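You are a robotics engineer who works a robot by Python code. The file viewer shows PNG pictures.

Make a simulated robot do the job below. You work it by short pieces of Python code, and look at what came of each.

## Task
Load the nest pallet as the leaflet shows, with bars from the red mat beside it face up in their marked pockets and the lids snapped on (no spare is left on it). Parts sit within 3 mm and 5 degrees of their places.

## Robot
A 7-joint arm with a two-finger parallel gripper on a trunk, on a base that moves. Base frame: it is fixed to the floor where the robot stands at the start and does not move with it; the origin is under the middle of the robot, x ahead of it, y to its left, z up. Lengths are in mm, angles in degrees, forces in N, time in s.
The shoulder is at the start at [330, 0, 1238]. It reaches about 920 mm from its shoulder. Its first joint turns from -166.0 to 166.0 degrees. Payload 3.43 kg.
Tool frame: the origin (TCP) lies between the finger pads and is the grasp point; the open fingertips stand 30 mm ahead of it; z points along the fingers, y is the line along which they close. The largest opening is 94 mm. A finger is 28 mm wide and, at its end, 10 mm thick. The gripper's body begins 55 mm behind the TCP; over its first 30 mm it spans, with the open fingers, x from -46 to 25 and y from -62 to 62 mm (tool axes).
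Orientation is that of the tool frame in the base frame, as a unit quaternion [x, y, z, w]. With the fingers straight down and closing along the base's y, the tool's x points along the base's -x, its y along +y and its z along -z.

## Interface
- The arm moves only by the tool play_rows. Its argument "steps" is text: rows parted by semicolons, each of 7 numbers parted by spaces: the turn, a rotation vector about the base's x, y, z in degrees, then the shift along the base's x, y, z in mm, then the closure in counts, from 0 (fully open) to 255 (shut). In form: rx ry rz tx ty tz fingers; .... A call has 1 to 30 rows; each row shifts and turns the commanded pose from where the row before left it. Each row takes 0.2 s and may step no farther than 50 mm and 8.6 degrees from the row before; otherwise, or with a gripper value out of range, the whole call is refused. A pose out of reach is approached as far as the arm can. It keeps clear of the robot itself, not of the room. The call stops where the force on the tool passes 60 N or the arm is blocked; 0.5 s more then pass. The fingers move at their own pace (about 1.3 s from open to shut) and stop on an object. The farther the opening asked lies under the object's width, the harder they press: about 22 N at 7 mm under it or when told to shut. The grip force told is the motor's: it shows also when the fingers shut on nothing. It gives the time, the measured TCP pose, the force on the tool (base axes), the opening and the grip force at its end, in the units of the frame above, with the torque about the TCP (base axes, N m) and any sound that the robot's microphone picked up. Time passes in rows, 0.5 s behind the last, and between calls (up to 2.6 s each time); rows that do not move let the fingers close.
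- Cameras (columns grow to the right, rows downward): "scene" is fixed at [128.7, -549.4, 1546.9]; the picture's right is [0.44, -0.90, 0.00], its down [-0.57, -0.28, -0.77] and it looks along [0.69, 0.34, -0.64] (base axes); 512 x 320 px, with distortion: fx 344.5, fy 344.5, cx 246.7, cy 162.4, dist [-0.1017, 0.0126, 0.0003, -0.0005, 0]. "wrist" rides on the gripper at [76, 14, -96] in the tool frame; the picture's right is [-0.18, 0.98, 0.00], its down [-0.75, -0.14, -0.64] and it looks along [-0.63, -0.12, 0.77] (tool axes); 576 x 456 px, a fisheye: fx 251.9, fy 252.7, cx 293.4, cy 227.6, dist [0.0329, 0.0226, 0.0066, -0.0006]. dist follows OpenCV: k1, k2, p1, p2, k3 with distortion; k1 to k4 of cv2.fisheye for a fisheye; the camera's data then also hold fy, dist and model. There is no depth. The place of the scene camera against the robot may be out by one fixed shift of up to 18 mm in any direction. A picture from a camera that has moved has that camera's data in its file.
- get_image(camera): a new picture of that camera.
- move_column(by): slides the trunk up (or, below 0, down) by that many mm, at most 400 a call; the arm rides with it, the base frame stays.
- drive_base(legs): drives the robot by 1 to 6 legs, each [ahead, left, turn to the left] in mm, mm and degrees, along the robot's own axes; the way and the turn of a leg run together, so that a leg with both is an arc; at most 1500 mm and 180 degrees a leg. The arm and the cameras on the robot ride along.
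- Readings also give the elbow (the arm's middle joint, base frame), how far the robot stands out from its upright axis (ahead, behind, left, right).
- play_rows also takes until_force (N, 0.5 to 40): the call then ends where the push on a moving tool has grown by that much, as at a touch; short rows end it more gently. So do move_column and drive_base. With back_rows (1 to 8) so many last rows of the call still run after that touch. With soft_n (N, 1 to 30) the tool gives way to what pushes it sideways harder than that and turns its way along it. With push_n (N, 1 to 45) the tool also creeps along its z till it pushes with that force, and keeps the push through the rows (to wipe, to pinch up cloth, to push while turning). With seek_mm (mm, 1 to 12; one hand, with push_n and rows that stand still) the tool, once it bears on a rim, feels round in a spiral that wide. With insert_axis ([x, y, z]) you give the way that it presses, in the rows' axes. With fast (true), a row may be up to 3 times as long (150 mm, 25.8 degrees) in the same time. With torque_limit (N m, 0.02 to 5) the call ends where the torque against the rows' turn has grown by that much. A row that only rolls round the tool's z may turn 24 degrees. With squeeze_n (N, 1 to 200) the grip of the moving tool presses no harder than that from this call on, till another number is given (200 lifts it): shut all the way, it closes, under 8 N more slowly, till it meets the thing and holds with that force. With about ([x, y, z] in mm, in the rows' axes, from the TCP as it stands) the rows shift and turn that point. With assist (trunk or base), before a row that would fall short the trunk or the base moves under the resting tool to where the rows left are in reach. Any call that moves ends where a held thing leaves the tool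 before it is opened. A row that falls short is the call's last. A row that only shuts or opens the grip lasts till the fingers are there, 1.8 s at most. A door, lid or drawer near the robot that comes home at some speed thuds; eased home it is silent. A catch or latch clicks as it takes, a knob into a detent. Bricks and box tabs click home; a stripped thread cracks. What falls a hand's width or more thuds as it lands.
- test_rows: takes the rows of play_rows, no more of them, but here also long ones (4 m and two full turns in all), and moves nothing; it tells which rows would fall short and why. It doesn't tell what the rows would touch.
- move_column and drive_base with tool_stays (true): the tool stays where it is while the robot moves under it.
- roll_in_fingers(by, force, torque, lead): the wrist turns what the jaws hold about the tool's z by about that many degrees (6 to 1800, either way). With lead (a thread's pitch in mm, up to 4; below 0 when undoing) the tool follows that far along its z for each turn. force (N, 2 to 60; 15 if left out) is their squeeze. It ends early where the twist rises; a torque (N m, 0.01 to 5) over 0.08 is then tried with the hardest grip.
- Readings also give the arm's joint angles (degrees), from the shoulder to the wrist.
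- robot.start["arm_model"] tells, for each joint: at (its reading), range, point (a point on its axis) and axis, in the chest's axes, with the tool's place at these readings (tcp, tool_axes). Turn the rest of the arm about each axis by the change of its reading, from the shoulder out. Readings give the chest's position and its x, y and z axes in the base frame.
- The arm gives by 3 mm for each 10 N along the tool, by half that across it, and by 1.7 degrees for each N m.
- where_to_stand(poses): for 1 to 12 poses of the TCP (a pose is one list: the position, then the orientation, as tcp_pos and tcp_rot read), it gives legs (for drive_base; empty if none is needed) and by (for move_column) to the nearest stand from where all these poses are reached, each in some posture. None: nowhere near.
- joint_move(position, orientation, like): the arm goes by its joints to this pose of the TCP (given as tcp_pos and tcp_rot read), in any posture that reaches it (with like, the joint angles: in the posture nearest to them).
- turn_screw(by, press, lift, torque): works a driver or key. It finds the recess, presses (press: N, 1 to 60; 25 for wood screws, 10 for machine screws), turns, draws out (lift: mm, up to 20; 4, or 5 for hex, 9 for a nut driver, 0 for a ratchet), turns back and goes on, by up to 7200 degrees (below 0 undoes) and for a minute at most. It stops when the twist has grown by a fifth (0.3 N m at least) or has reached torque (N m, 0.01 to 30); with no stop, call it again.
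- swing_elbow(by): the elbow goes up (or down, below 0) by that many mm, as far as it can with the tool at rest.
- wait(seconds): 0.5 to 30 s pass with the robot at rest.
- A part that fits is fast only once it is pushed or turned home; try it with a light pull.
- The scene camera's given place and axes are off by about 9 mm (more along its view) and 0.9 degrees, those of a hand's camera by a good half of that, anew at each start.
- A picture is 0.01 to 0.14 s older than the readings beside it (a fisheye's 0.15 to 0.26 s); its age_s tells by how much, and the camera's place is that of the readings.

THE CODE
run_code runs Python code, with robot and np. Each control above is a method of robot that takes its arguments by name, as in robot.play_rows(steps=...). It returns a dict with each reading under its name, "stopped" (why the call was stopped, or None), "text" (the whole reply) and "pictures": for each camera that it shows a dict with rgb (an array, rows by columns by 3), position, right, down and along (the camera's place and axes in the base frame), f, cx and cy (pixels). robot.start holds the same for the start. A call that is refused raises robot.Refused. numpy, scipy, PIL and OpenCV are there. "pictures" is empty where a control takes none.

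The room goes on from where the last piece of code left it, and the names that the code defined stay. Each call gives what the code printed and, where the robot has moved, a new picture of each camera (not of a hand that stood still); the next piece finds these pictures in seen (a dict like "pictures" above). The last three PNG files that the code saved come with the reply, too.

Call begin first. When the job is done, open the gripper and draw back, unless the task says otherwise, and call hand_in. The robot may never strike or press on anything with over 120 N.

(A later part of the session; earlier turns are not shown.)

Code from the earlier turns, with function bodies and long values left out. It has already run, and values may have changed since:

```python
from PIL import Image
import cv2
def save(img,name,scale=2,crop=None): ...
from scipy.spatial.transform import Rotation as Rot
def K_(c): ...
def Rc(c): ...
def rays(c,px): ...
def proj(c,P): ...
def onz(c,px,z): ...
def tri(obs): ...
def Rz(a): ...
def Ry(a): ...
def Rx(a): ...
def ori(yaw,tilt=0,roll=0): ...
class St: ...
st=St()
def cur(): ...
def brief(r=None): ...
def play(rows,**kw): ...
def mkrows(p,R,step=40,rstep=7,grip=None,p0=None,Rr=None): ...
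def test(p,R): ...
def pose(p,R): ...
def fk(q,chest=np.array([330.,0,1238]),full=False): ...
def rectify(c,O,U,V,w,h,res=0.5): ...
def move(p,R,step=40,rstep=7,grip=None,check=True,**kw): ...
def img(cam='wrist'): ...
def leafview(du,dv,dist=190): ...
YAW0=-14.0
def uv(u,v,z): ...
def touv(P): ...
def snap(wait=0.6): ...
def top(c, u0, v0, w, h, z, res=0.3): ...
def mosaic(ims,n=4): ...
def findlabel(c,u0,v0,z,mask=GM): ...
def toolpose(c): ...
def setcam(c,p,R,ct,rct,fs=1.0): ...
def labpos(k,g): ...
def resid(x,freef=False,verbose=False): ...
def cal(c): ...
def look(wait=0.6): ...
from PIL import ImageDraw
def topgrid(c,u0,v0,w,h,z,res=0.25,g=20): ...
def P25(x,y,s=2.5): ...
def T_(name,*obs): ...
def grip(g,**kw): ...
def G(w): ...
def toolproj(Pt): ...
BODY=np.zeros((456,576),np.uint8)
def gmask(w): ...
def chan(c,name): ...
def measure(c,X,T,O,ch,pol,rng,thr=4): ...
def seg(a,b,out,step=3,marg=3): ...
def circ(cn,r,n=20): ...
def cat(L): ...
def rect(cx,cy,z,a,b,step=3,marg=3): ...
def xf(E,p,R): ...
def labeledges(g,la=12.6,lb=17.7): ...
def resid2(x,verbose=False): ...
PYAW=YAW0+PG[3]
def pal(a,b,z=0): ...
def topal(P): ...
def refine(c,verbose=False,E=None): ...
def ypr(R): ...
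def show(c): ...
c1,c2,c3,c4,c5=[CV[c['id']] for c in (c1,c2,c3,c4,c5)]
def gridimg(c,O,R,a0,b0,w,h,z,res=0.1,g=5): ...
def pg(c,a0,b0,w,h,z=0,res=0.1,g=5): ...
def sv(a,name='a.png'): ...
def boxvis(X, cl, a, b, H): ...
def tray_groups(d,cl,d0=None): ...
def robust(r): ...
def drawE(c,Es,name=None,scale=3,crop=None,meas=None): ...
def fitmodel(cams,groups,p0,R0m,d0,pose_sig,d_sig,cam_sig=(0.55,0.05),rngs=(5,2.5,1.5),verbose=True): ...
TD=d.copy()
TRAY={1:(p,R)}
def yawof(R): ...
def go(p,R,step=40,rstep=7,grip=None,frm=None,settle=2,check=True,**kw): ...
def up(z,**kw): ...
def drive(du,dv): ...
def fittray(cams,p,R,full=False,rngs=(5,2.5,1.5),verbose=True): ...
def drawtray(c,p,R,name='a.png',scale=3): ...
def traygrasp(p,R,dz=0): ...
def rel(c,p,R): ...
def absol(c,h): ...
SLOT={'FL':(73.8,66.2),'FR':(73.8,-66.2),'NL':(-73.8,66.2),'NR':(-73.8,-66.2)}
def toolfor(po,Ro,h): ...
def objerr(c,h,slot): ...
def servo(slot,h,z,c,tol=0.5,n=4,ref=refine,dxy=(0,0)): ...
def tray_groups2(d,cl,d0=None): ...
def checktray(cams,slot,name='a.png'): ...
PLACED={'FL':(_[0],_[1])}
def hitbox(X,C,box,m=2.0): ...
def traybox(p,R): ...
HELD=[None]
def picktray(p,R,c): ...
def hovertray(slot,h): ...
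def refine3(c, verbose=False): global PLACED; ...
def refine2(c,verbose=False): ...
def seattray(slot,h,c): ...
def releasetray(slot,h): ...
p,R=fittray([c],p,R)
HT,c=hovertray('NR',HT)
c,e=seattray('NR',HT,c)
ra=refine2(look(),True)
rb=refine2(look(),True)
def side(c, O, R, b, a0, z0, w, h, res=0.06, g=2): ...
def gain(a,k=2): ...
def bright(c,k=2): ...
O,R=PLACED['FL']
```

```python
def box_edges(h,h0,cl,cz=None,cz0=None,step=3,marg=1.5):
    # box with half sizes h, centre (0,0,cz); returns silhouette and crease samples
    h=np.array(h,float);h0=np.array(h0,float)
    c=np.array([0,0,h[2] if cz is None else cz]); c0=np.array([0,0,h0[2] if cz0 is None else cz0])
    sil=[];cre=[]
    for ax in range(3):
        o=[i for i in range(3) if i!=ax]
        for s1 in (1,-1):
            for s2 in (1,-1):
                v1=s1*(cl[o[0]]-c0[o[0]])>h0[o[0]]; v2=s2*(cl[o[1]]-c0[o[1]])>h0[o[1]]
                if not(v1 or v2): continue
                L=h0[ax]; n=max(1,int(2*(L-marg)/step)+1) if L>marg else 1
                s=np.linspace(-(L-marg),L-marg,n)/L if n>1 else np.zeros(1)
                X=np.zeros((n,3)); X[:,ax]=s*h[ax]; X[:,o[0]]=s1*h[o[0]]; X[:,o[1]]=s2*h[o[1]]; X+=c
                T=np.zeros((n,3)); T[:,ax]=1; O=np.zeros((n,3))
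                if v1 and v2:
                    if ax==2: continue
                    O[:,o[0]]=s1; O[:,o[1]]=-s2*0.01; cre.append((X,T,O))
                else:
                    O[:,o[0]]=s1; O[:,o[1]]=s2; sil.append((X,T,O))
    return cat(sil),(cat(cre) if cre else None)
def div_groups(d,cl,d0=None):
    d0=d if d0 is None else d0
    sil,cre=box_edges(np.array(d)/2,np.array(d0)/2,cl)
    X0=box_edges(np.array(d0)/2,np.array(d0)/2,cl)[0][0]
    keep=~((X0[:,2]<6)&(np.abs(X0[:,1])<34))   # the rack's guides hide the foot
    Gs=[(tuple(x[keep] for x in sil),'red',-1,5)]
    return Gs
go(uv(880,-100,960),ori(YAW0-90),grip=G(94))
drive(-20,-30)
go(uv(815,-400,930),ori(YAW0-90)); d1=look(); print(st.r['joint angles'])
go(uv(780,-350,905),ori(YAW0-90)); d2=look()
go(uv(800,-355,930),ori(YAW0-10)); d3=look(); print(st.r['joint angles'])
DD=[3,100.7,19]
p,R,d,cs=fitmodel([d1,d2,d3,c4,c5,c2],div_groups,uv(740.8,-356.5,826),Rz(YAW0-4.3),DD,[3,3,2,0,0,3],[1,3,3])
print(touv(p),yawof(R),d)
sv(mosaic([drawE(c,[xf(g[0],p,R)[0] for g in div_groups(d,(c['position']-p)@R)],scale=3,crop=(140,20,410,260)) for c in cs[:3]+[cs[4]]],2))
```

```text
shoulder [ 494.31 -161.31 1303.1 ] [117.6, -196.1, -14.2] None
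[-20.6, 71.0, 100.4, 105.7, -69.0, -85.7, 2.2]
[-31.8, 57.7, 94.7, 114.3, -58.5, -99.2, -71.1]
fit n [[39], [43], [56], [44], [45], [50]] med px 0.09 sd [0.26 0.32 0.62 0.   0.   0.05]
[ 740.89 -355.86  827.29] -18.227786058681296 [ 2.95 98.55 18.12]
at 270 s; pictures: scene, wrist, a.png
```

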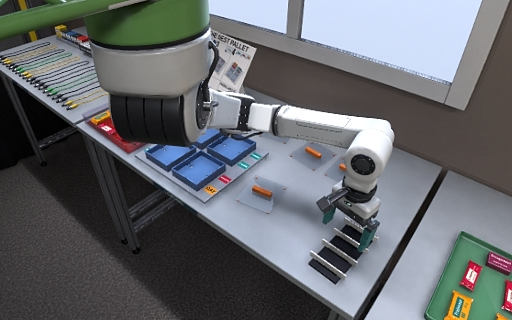

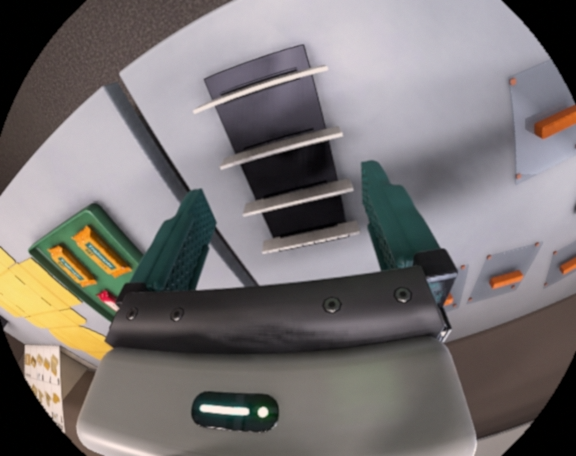

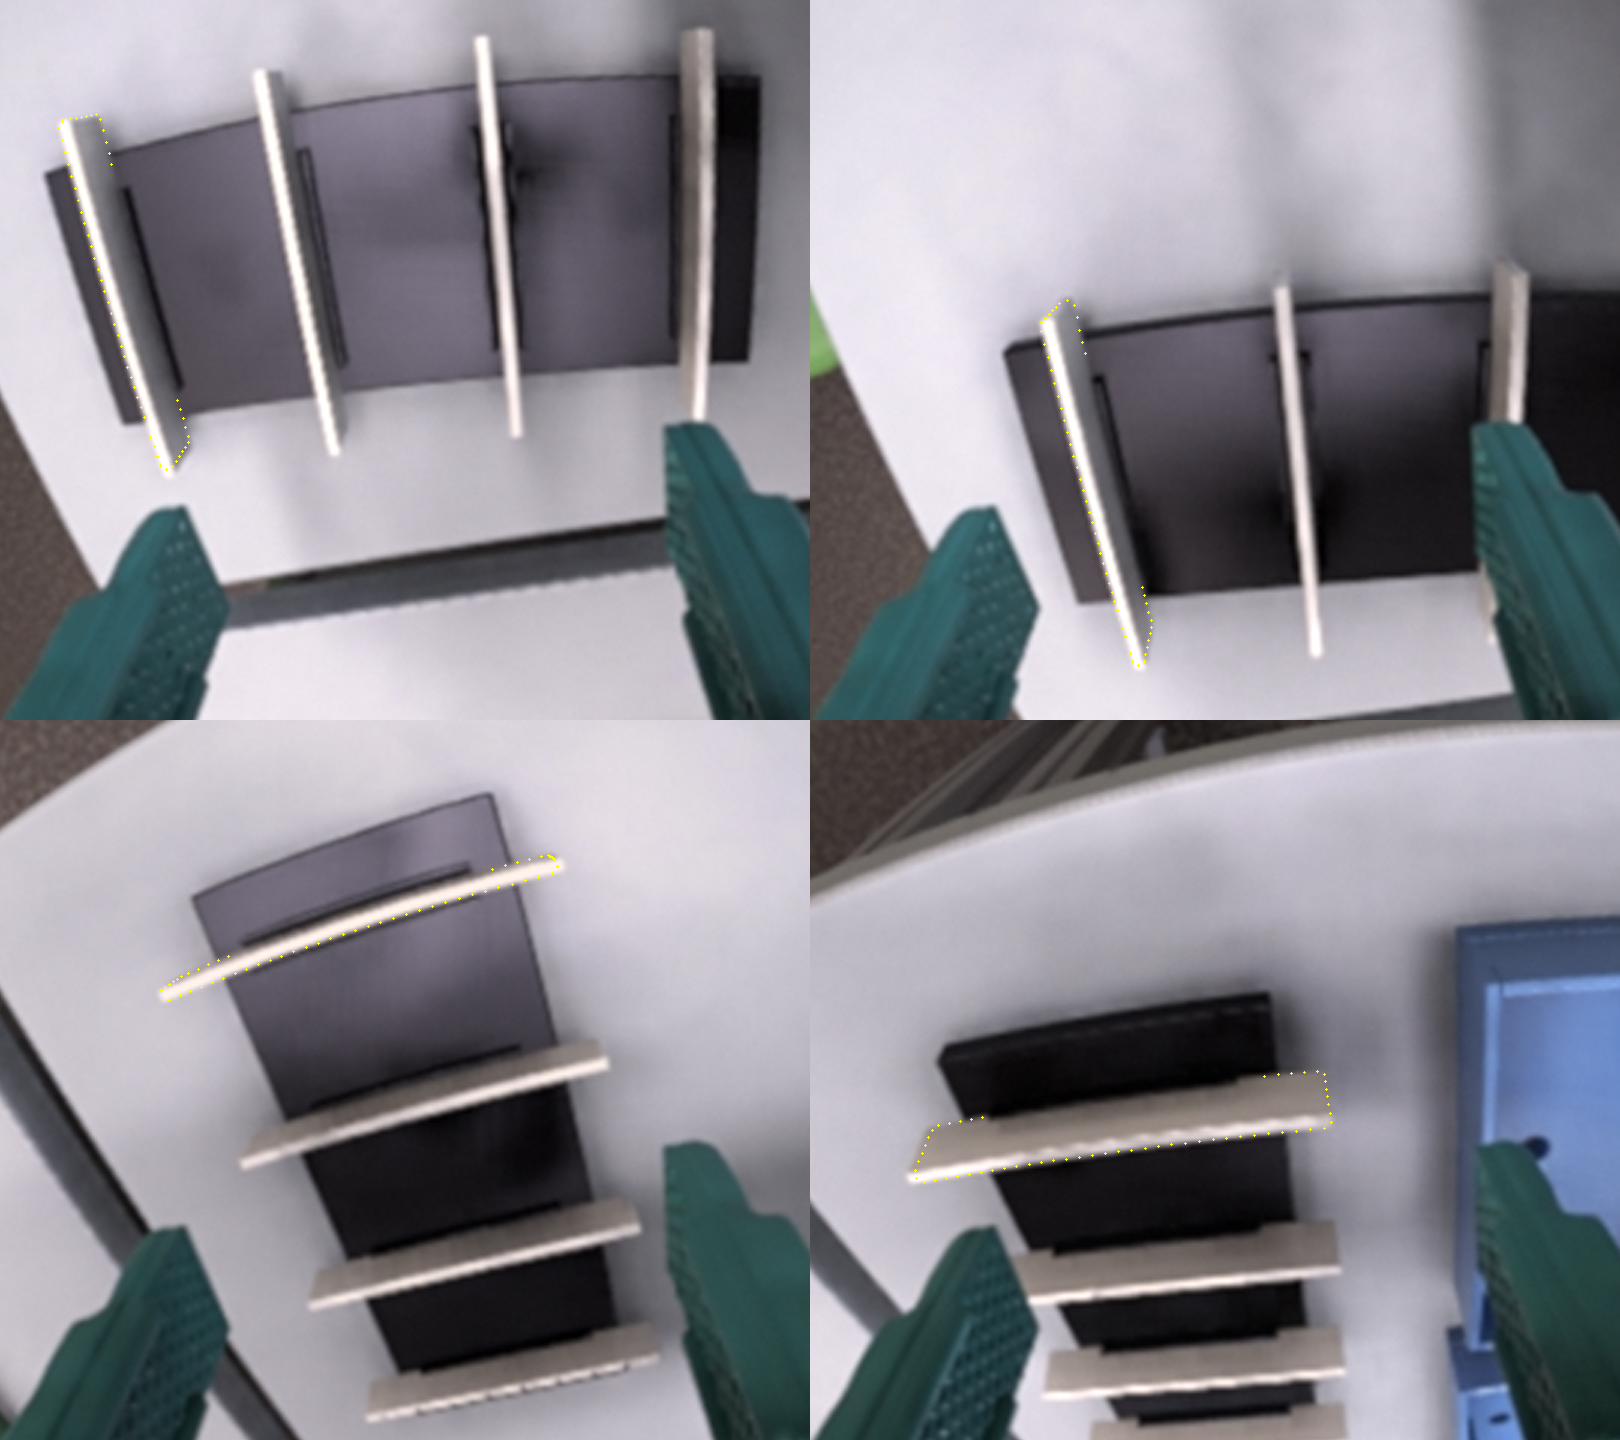

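```python
RO=p.copy(); RO[2]=0; RR=R.copy()
sv(np.hstack([gridimg(c,RO,RR,75,0,120,180,845.4,0.16,10) for c in (cs[0],cs[2])]),'a1.png')
# side view of divider 1 (plane x=-1.5)
RS=RR@Rz(-90)
sv(np.vstack([side(cs[4],RO,RS,-1.5,0,836,116,32,0.08,4),side(cs[2],RO,RS,50-1.5,0,836,116,32,0.08,4)]),'a2.png')
```

```text
at 270 s; pictures: a1.png, a2.png
```

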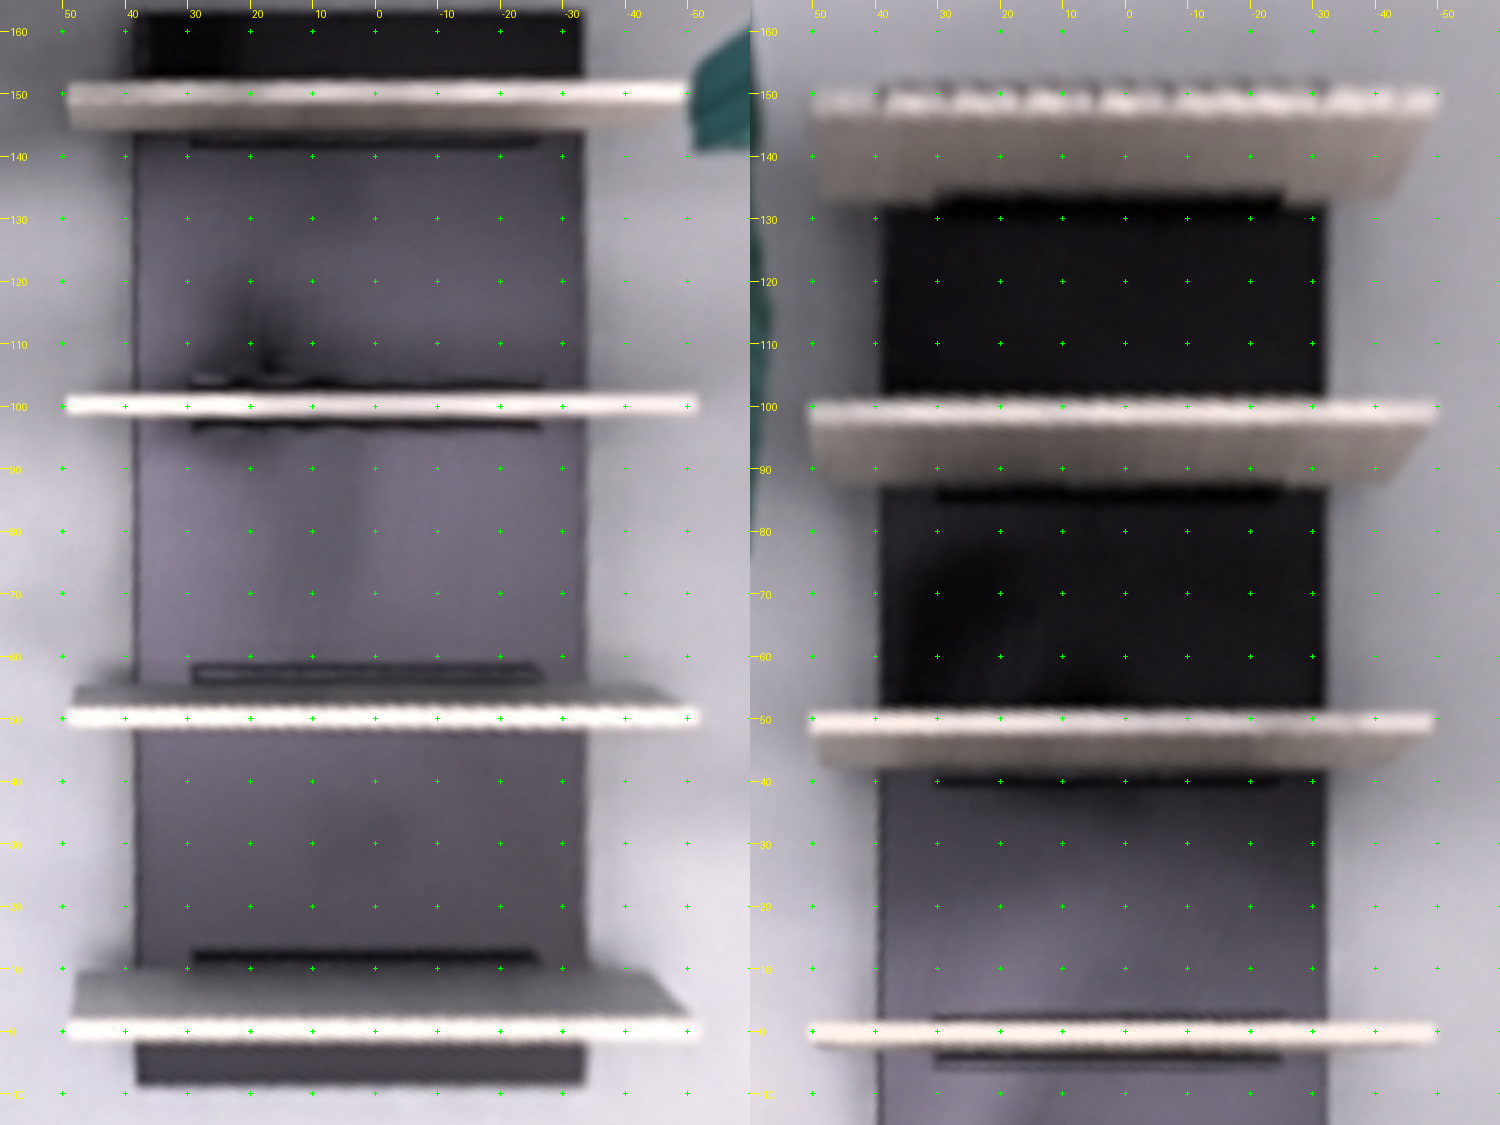

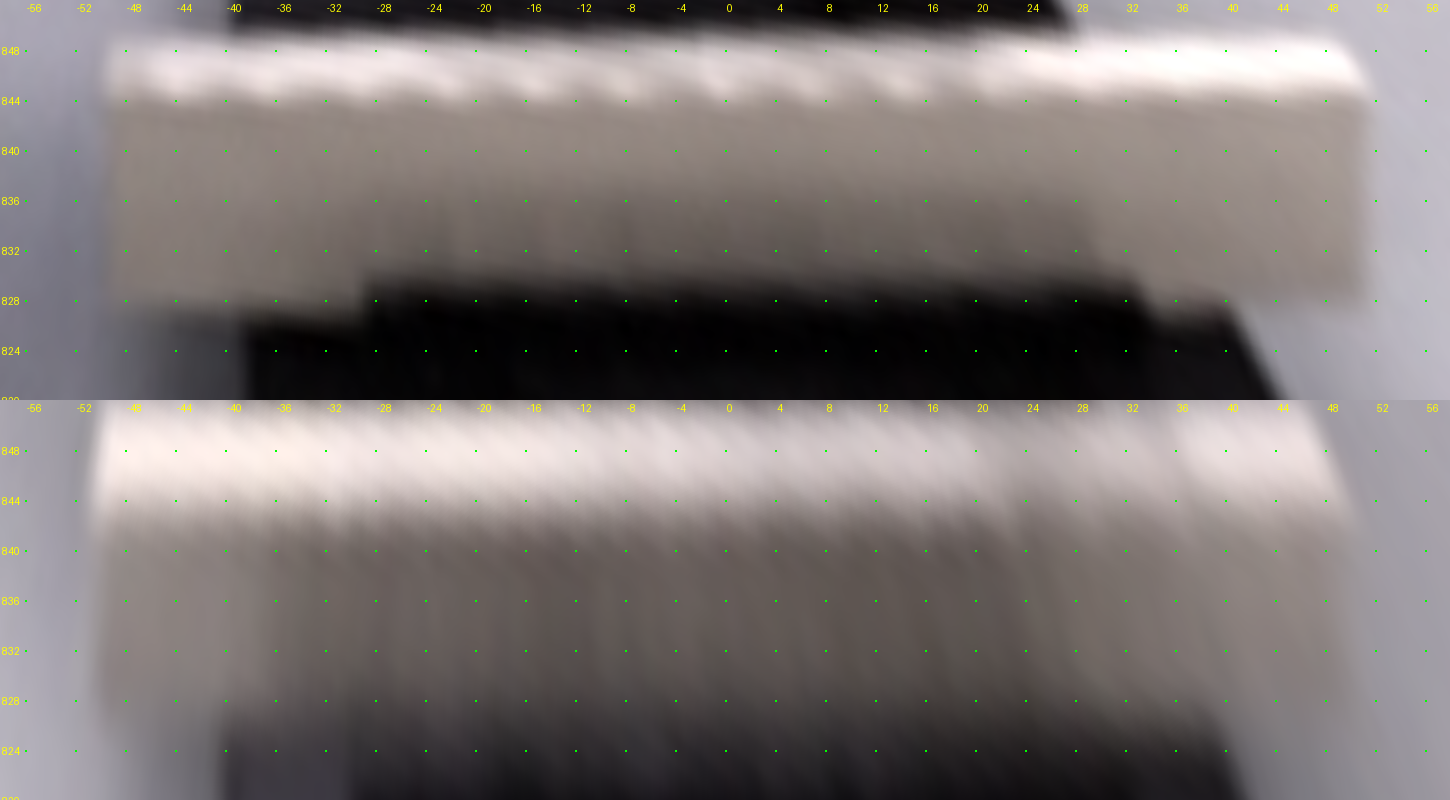

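```python
DD=[3.1,101,18]; DZ=826.7
def div_groups(d,cl,d0=None):
    t,L,H=d
    s=np.arange(-47,47.1,3.0)[:,None]; tn=np.array([0,1.,0]); E=[]
    for sg in (1,-1):
        o=np.array([sg,0,0.]); E.append((o*t/2+tn*s+[0,0,H],np.tile(tn,(len(s),1)),np.tile(o,(len(s),1))))
    En=[]
    for sg in (1,-1):
        o=np.array([0,sg,0.]); x=np.linspace(-0.3,0.3,6)[:,None]
        En.append((o*L/2+x*[1,0,0]+[0,0,H],np.tile([1.,0,0],(6,1)),np.tile(o,(6,1))))
    return [(cat(E),'red',-1,5),(cat(En),'red',-1,4)]
def fitdiv(c,p,R,sig=(4,4,0,0,0,3),rngs=(5,2.5,1.5),verbose=False):
    p,R,_,cs=fitmodel([c],div_groups,p,R,DD,list(sig),[0]*3,cam_sig=(0,0),rngs=rngs,verbose=verbose); return p,R
def drawdiv(c,p,R,name='a.png',extra=[],scale=4,crop=(150,20,450,280)): return drawE(c,[xf(g[0],p,R)[0] for g in div_groups(DD,None)]+extra,name,scale,crop)
DIV={i:(RO+RR@np.array([50*i,-0.5,0])+[0,0,DZ],RR) for i in range(4)}
def divgrasp(p,R,dz=0): return p+[0,0,37+dz],ori(yawof(R)-90)
def pickdiv(i):
    p,R=DIV[i]
    go(*divgrasp(p,R,70),grip=G(24))
    go(*divgrasp(p,R,30),step=15); c=look(); print(st.r['joint angles'])
    p,R=fitdiv(c,p,R,verbose=True); print('err',divgrasp(p,R,30)[0]-c['tp'],ypr(c['tR']),yawof(R)); drawdiv(c,p,R,'b.png')
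    go(*divgrasp(p,R,6),step=8,frm=c,until_force=6); c=look()
    p,R=fitdiv(c,p,R); print('err',divgrasp(p,R,6)[0]-c['tp'],ypr(c['tR']),yawof(R))
    for k in range(3):
        go(*divgrasp(p,R,0),step=3,frm=c,until_force=6,check=False,settle=1); c=look()
        p,R=fitdiv(c,p,R); e=divgrasp(p,R,0)[0]-c['tp']; print('err',e,ypr(c['tR']),yawof(R))
        if abs(e@R[:,0])<0.6 and abs(e[2])<1.3 and abs(e@R[:,1])<2: break
    h=rel(c,p,R)
    grip(255); st.r=robot.wait(seconds=0.6); brief()
    assert 1.5<st.r['gripper_width']<4
    play([[0,0,0,0,0,4,255]]*3+[[0,0,0,0,0,10,255]]*2); c=look(); brief()
    h=(np.array([h[0][0],0,h[0][2]]),ori(-90).T)
    h=inhanddiv(c,h); drawdiv(c,*absol(c,h))
    return h,c
def inhanddiv(c,h):
    p,R=fitdiv(c,*absol(c,h),sig=(1,1,0,0,0,0.7),rngs=(3,1.5),verbose=True); h=rel(c,p,R); print('in hand',h[0],Rot.from_matrix(ori(-90)@h[1]).as_euler('ZYX',degrees=True)); return h
HD,c=pickdiv(3)
```

```text
[-24.7, 69.1, 101.4, 93.6, -67.9, -80.6, 21.4]
fit n [[50, 6]] med px 0.07 sd [0.05 0.08 0.   0.   0.   0.09]
err [-1.18  0.55  0.7 ] [-108.23   -0.05    0.3 ] -18.277993755615256
err [-0.78 -0.59  0.29] [-108.16   -0.3    -0.11] -18.134735107327444
err [0.05 0.23 0.84] [-108.17    0.38   -0.07] -18.21026230542012
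p [774.1, -571.4, 862.2] ypr [-108.23    0.32   -0.05] F [1.2, 0.1, 0.4] T [-0.03, -0.06, -0.02] w 9.9 g 22.5 stop None  | mean force: [1.16, 0.17, 0.23] | stops so far: 1
Traceback (most recent call last):
  File "code48", line 38, in <module>
    HD,c=pickdiv(3)
         ~~~~~~~^^^
  File "code48", line 31, in pickdiv
    assert 1.5<st.r['gripper_width']<4
           ^^^^^^^^^^^^^^^^^^^^^^^^^^^
AssertionError
at 280 s; pictures: scene, wrist, b.png
```

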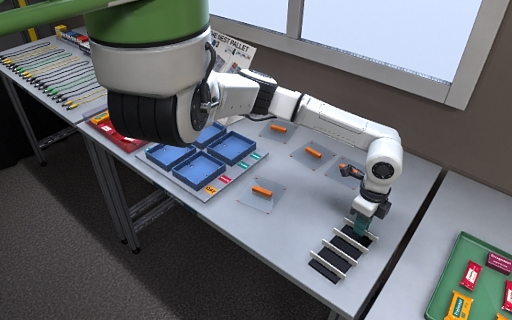

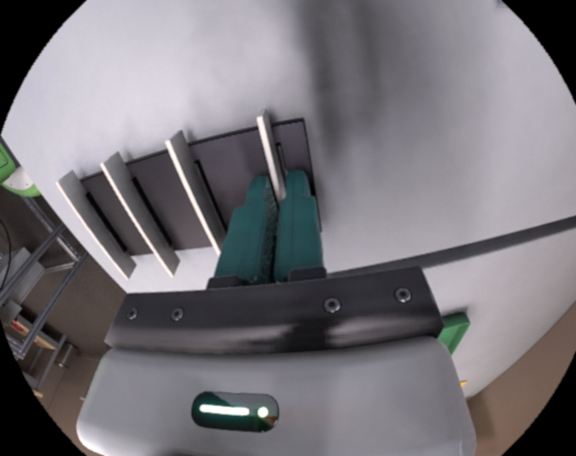

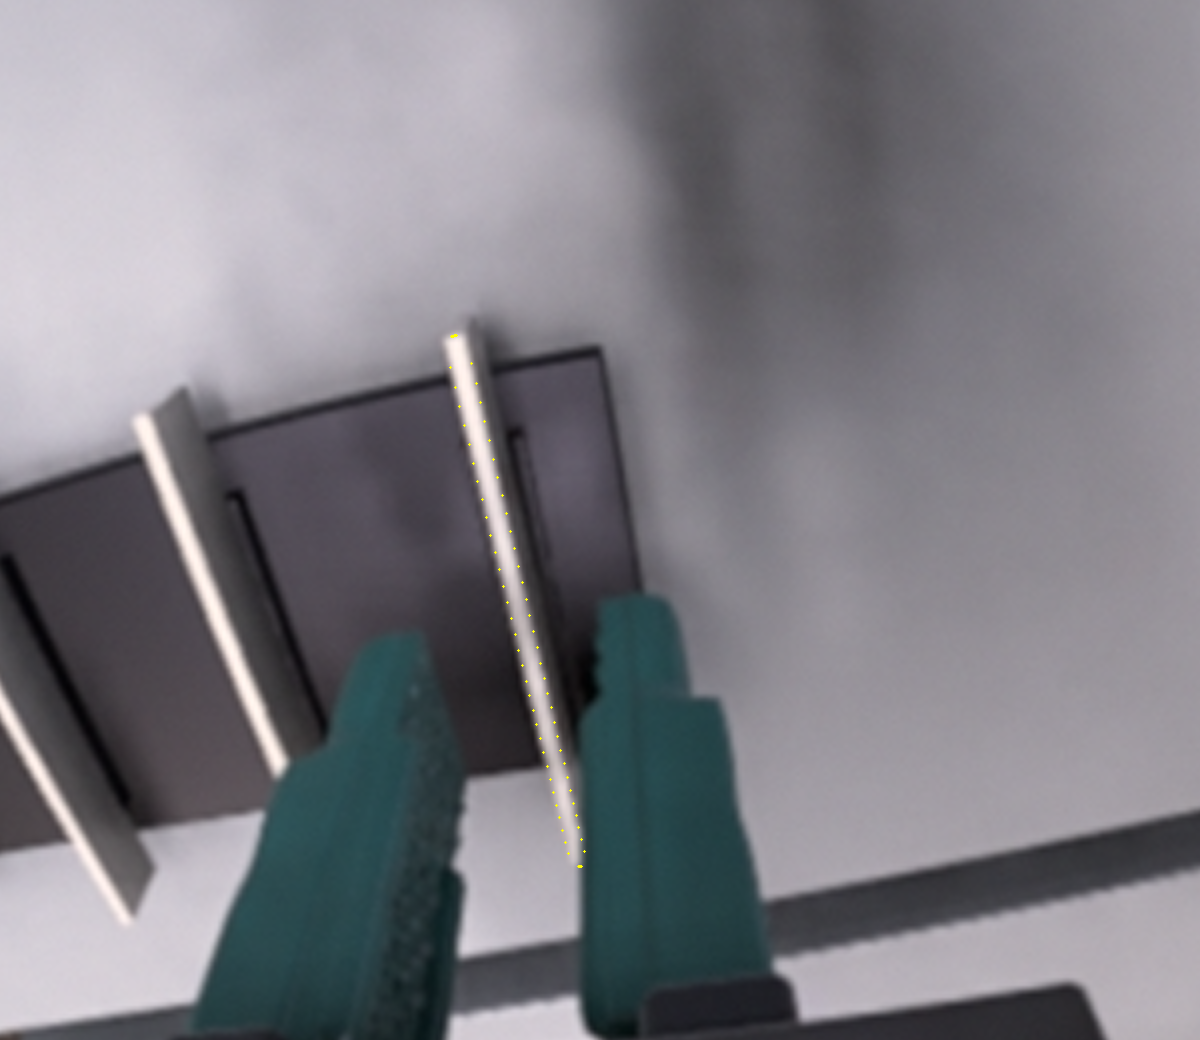

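```python
grip(G(24)); st.r=robot.wait(seconds=0.5)
play([[0,0,0,0,0,4,st.grip]]*2); c=look()
def divgrasp(p,R,dz=0): return p+[0,0,39.8+dz],ori(yawof(R)-90)
def pickdiv2(p,R,c):
    for k in range(3):
        go(*divgrasp(p,R,0),step=3,frm=c,until_force=6,check=False,settle=1); c=look()
        p,R=fitdiv(c,p,R); e=divgrasp(p,R,0)[0]-c['tp']; print('err',e,ypr(c['tR']),yawof(R))
        if abs(e@R[:,0])<0.6 and abs(e[2])<1.0 and abs(e@R[:,1])<2: break
    h=rel(c,p,R)
    grip(255); st.r=robot.wait(seconds=0.6); brief()
    assert 1.5<st.r['gripper_width']<4
    play([[0,0,0,0,0,4,255]]*3+[[0,0,0,0,0,10,255]]*2); c=look(); brief()
    h=(np.array([h[0][0],0,h[0][2]]),ori(-90).T)
    h=inhanddiv(c,h); drawdiv(c,*absol(c,h))
    return h,c
p,R=fitdiv(c,*DIV[3],verbose=True); print(touv(p),touv(DIV[3][0]),yawof(R))
HD,c=pickdiv2(p,R,c)
```

```text
fit n [[47, 6]] med px 0.06 sd [0.04 0.07 0.   0.   0.   0.09]
[ 889.38 -367.06  826.7 ] [ 890.45 -367.42  826.7 ] -18.311438536572204
err [ 0.61 -0.11  0.14] [-108.25   -0.31   -0.07] -18.316801943827155
err [-0.57 -0.6  -1.8 ] [-108.16    0.09    0.29] -18.18415322325105
err [0.1  0.13 0.47] [-108.25    0.49   -0.05] -18.272252935041276
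p [776.1, -572.0, 866.5] ypr [-108.23    0.08   -0.51] F [1.0, 0.7, -0.1] T [-0.03, 0.01, 0.01] w 2.3 g 22.0 stop None  | mean force: [-0.1, -0.14, 0.4] | stops so far: 1
p [773.9, -571.9, 898.5] ypr [-108.23    0.08   -0.51] F [-0.3, 0.6, 0.0] T [-0.04, -0.01, 0.02] w 2.3 g 22.4 stop None  | mean force: [-0.1, -0.11, 0.01] | stops so far: 1
fit n [[18, 6]] med px 0.15 sd [0.19 0.1  0.   0.   0.   0.3 ]
in hand [ 0.12 -0.32 39.34] [ 0.  0. -0.]
at 291 s; pictures: scene, wrist, a.png
```

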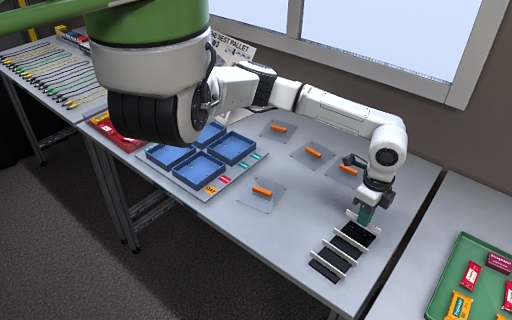

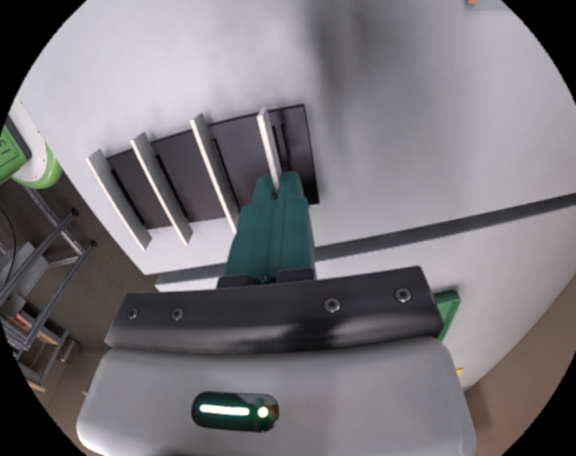

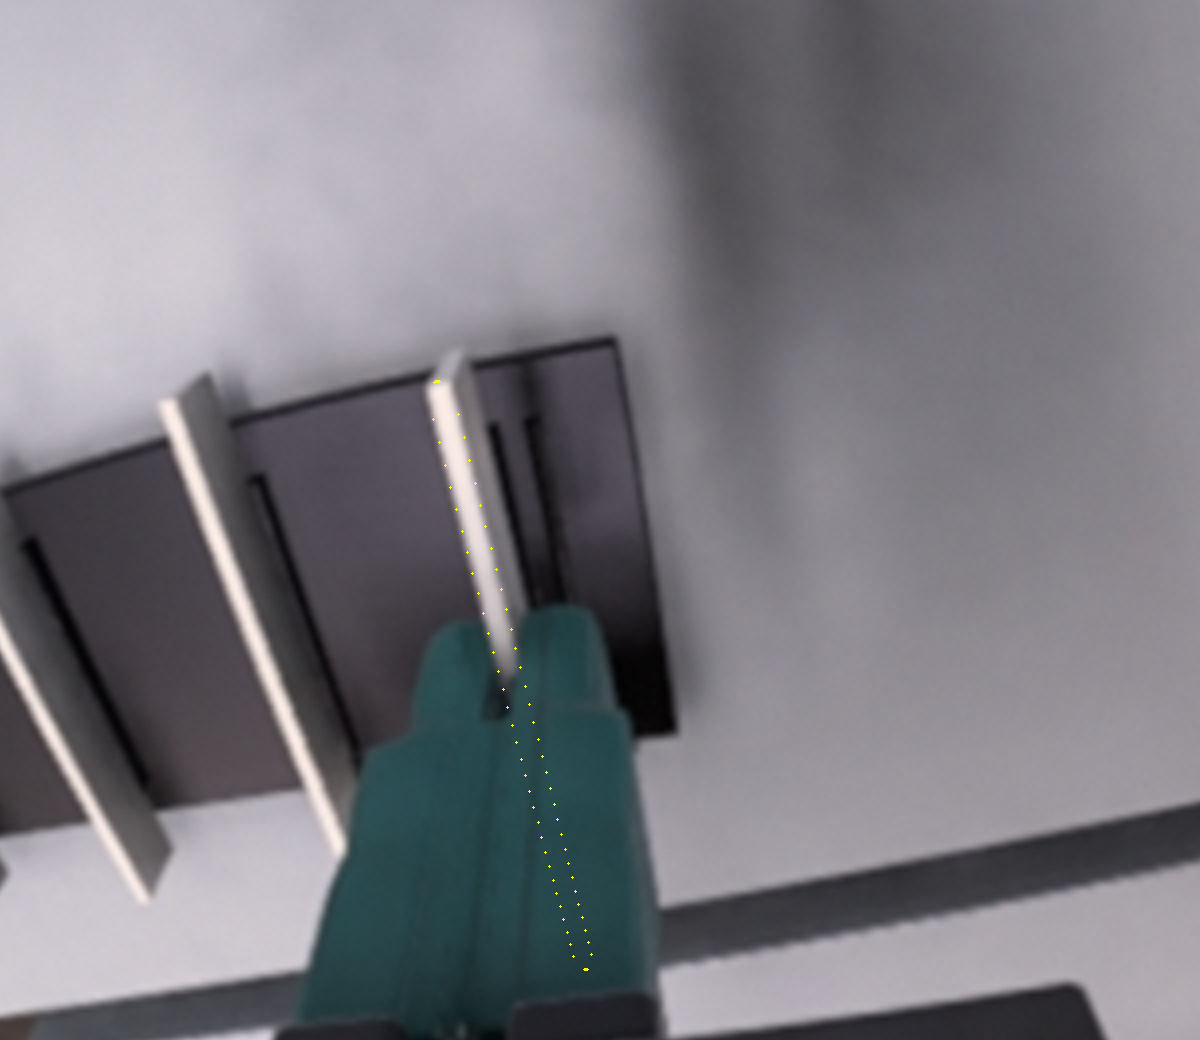

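```python
def boxmask(c,p,R,a,b,z0,z1,dil=7):
    g=np.array([(x,y,z) for x in np.linspace(-a,a,7) for y in np.linspace(-b,b,7) for z in (z0,z1)])
    m=np.zeros_like(BODY); cv2.fillConvexPoly(m,cv2.convexHull(np.round(proj(c,g@R.T+p)).astype(np.int32)),1)
    return cv2.dilate(m,np.ones((dil,dil),np.uint8))
def seetray(c,slot,held=None,verbose=False):
    c=dict(c); m=gmask(c['w'])
    if held is not None: m=m|boxmask(c,*held)
    c['mask']=m
    p,R=PLACED[slot]; R=Rz(yawof(R))
    p,R,_,cs=fitmodel([c],tray_groups2,p,R,TD,[1.5,1.5,0.6,0.08,0.08,0.4],[0]*7,cam_sig=(0,0),rngs=(3.5,1.5),verbose=verbose)
    return p,R
def diverr(c,slot,h,draw=False):
    pd,Rd=absol(c,h); pt,Rt=seetray(c,slot,(pd,Rd,2,51,0,18),verbose=draw)
    e=(pd-pt)@Rt; a=Rot.from_matrix(Rt.T@Rd).as_euler('ZYX',degrees=True); print('div in tray',e,a,'tray shift',(pt-PLACED[slot][0]))
    if draw: drawdiv(c,pd,Rd,'a.png',[xf(g[0],pt,Rt)[0] for g in tray_groups2(TD,(c['position']-pt)@Rt)],scale=4,crop=(130,40,450,290))
    return e,a,pt,Rt
def hoverdiv(slot,h):
    pt,Rt=PLACED[slot]; Rt=Rz(yawof(Rt))
    go(*toolfor(pt+[0,0,65],Rt,h),step=35); print(st.r['joint angles'])
    go(*toolfor(pt+[0,0,36],Rt,h),step=8,until_force=4); c=look()
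    h=inhanddiv(c,h)
    return h,c
def servodiv(slot,h,c,z,tol=(0.6,0.4),n=5,gain_=0.8):
    e,a,pt,Rt=diverr(c,slot,h)
    for i in range(n):
        tp,tR=toolfor(pt+Rt@np.array([0,0,z]),Rt,h)
        d=tp-c['tp']; rv=Rot.from_matrix(tR@c['tR'].T).as_rotvec(degrees=True)
        d[:2]*=gain_; rv*=gain_; k=int(np.ceil(max(1,np.linalg.norm(d)/3)))
        r=play([list(rv/k)+list(d/k)+[255]]*k+[[0]*6+[255]],until_force=3)
        if r['stopped']: brief()
        c=look(); e,a,pt,Rt=diverr(c,slot,h)
        if abs(e[0])<tol[0] and abs(e[1])<tol[1] and abs(a[0])<0.4 and abs(e[2]-z)<1.5: break
    return c
up(940)
HD,c=hoverdiv('FL',HD)
c=servodiv('FL',HD,c,28.5); _=diverr(c,'FL',HD,True)
```

```text
[-78.4, 79.3, 101.4, 61.0, -85.9, -74.3, 105.4]
fit n [[14, 6]] med px 0.08 sd [0.23 0.09 0.   0.   0.   0.36]
in hand [-0.17  0.2  39.34] [ 0.53 -0.    0.  ]
div in tray [ 2.62  1.08 35.35] [ 0.78 -0.16 -0.05] tray shift [0.31 0.35 0.62]
div in tray [ 0.58  0.33 28.21] [ 0.28  0.26 -0.4 ] tray shift [ 0.76  0.09 -0.13]
fit n [[94, 79, 73, 32]] med px 0.22 sd [0.03 0.05 0.06 0.05 0.07 0.04]
div in tray [ 0.58  0.33 28.21] [ 0.28  0.26 -0.4 ] tray shift [ 0.76  0.09 -0.13]
at 299 s; pictures: scene, wrist, a.png
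```

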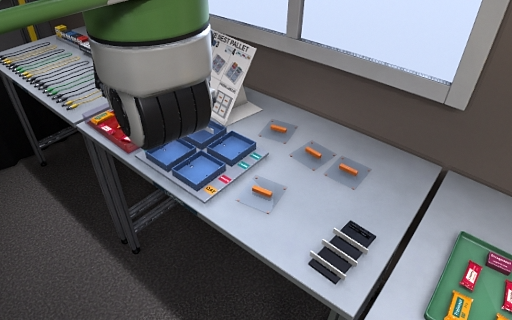

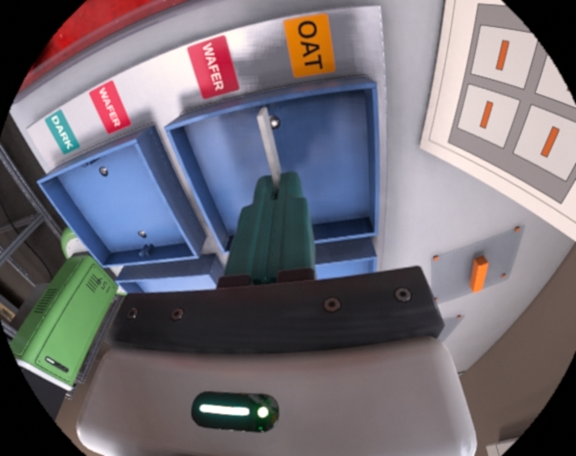

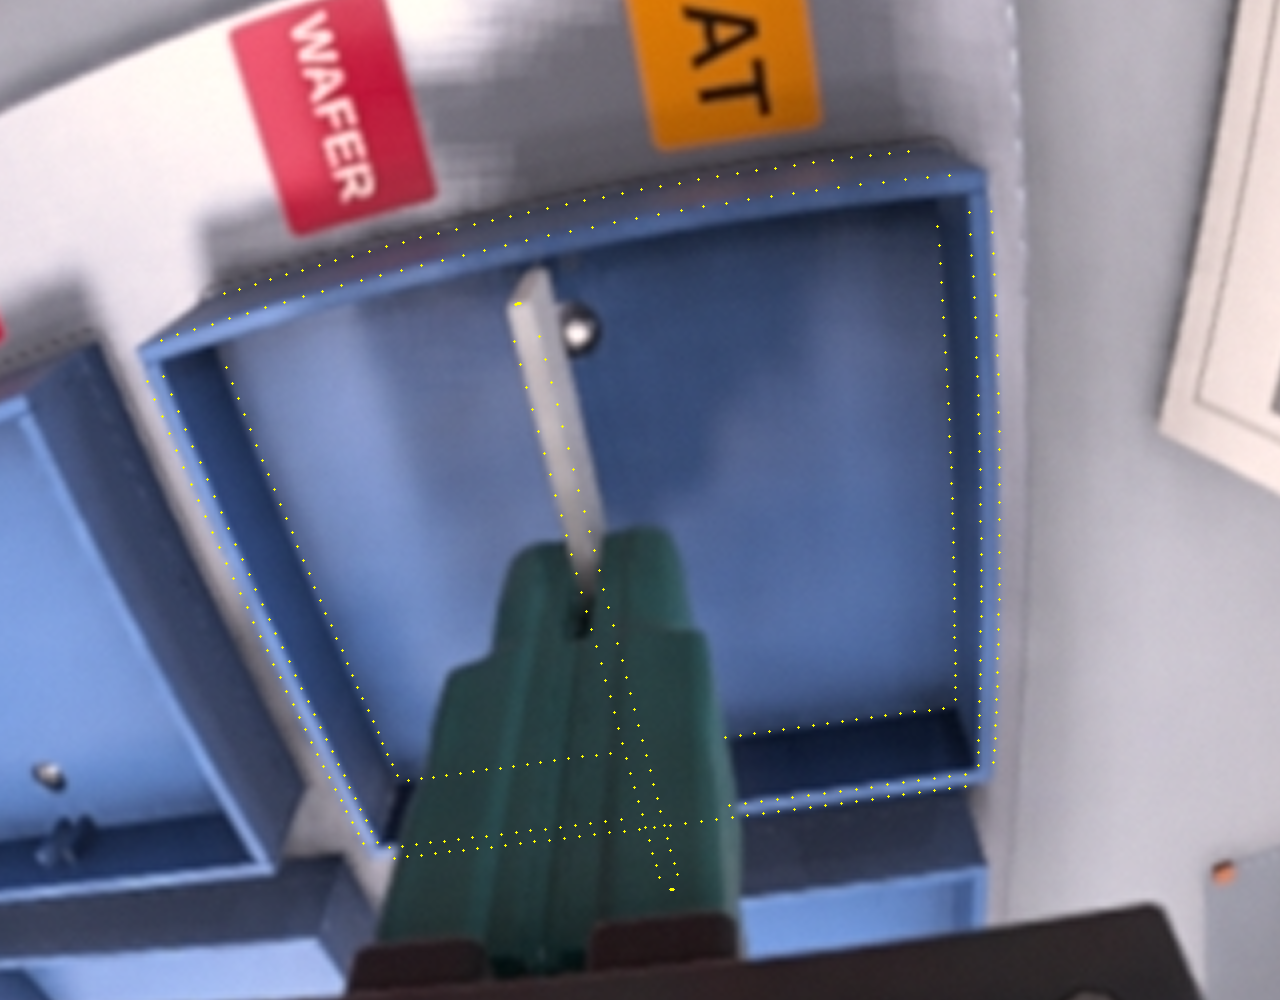

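```python
def inhanddiv(c,h):
    p,R=fitdiv(c,*absol(c,h),sig=(1,1,0,0,0,0.01),rngs=(3,1.5)); h2=rel(c,p,R); print('in hand',h2[0])
    return (np.array([h2[0][0],0,h[0][2]]),ori(-90).T)
HD=inhanddiv(c,(HD[0],ori(-90).T))
r=play([[0,0,0,0,0,-1.0,255]]*7+[[0]*6+[255]],until_force=3); brief(); c=look(); e,a,_,_=diverr(c,'FL',HD,True)
```

```text
in hand [-0.01 -0.19 39.34]
p [953.6, 17.7, 893.3] ypr [-103.81   -0.36   -0.28] F [-0.3, 0.5, -0.9] T [0.01, -0.05, 0.01] w 2.3 g 22.1 stop None  | joints allow a turn about the tool's z of: [60.0, -280.0] | stops so far: 1
fit n [[93, 77, 69, 32]] med px 0.22 sd [0.03 0.05 0.05 0.05 0.07 0.04]
div in tray [-0.35  0.23 20.47] [-0.23  0.25 -0.42] tray shift [-0.31 -0.43  0.15]
at 302 s; pictures: scene, wrist, a.png
```

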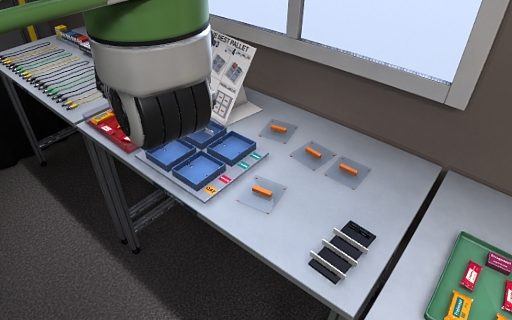

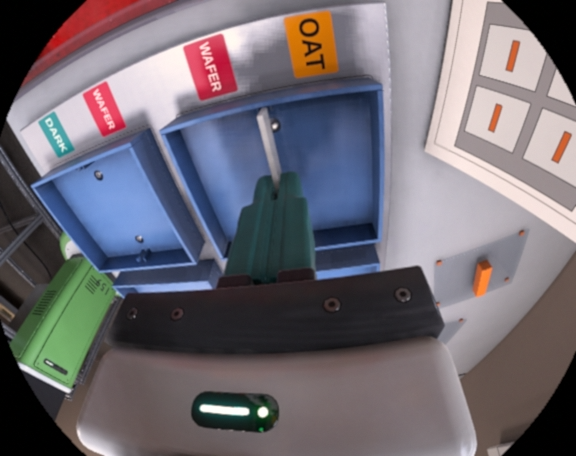

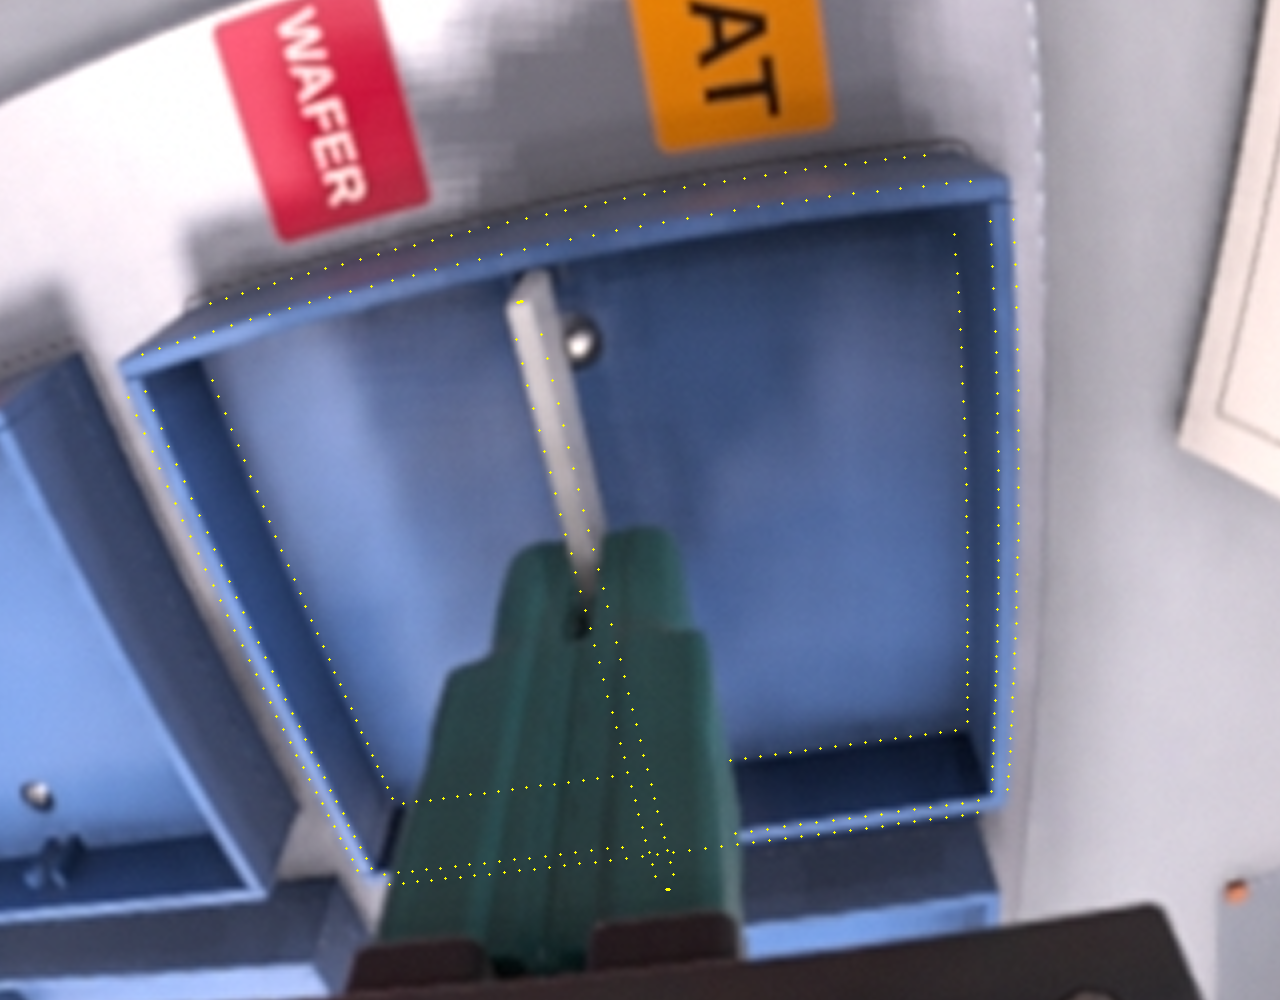

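```python
r=play([[0,0,0,0,0,-1.0,255]]*20+[[0]*6+[255]],until_force=4); brief(); c=look(); print(st.r['wrist_force']); HD=inhanddiv(c,HD); e,a,_,_=diverr(c,'FL',HD,True)
```

```text
p [956.0, 17.8, 878.9] ypr [-103.65   -0.36   -0.28] F [-0.1, -0.5, 1.4] T [0.08, -0.05, -0.01] w 2.3 g 21.6 stop stopped in row 18: the force on the tool changed by as much as was asked; the commanded pose now lies on the row's line, as far along as the tool got  | joints allow a turn about the tool's z of: [60.0, -280.0] | stops so far: 1 | stopped in row 18: the force on the tool changed by as much as was asked; the commanded pose now lies on the row's line, as far along as the tool got
[0.4, 0.6, 0.5]
in hand [-0.35 -0.29 39.34]
fit n [[84, 74, 68, 29]] med px 0.24 sd [0.03 0.05 0.05 0.05 0.07 0.04]
div in tray [ 0.53 -0.53  5.42] [-0.19  0.25 -0.22] tray shift [-0.3   0.7   1.27]
at 306 s; pictures: scene, wrist, a.png
```

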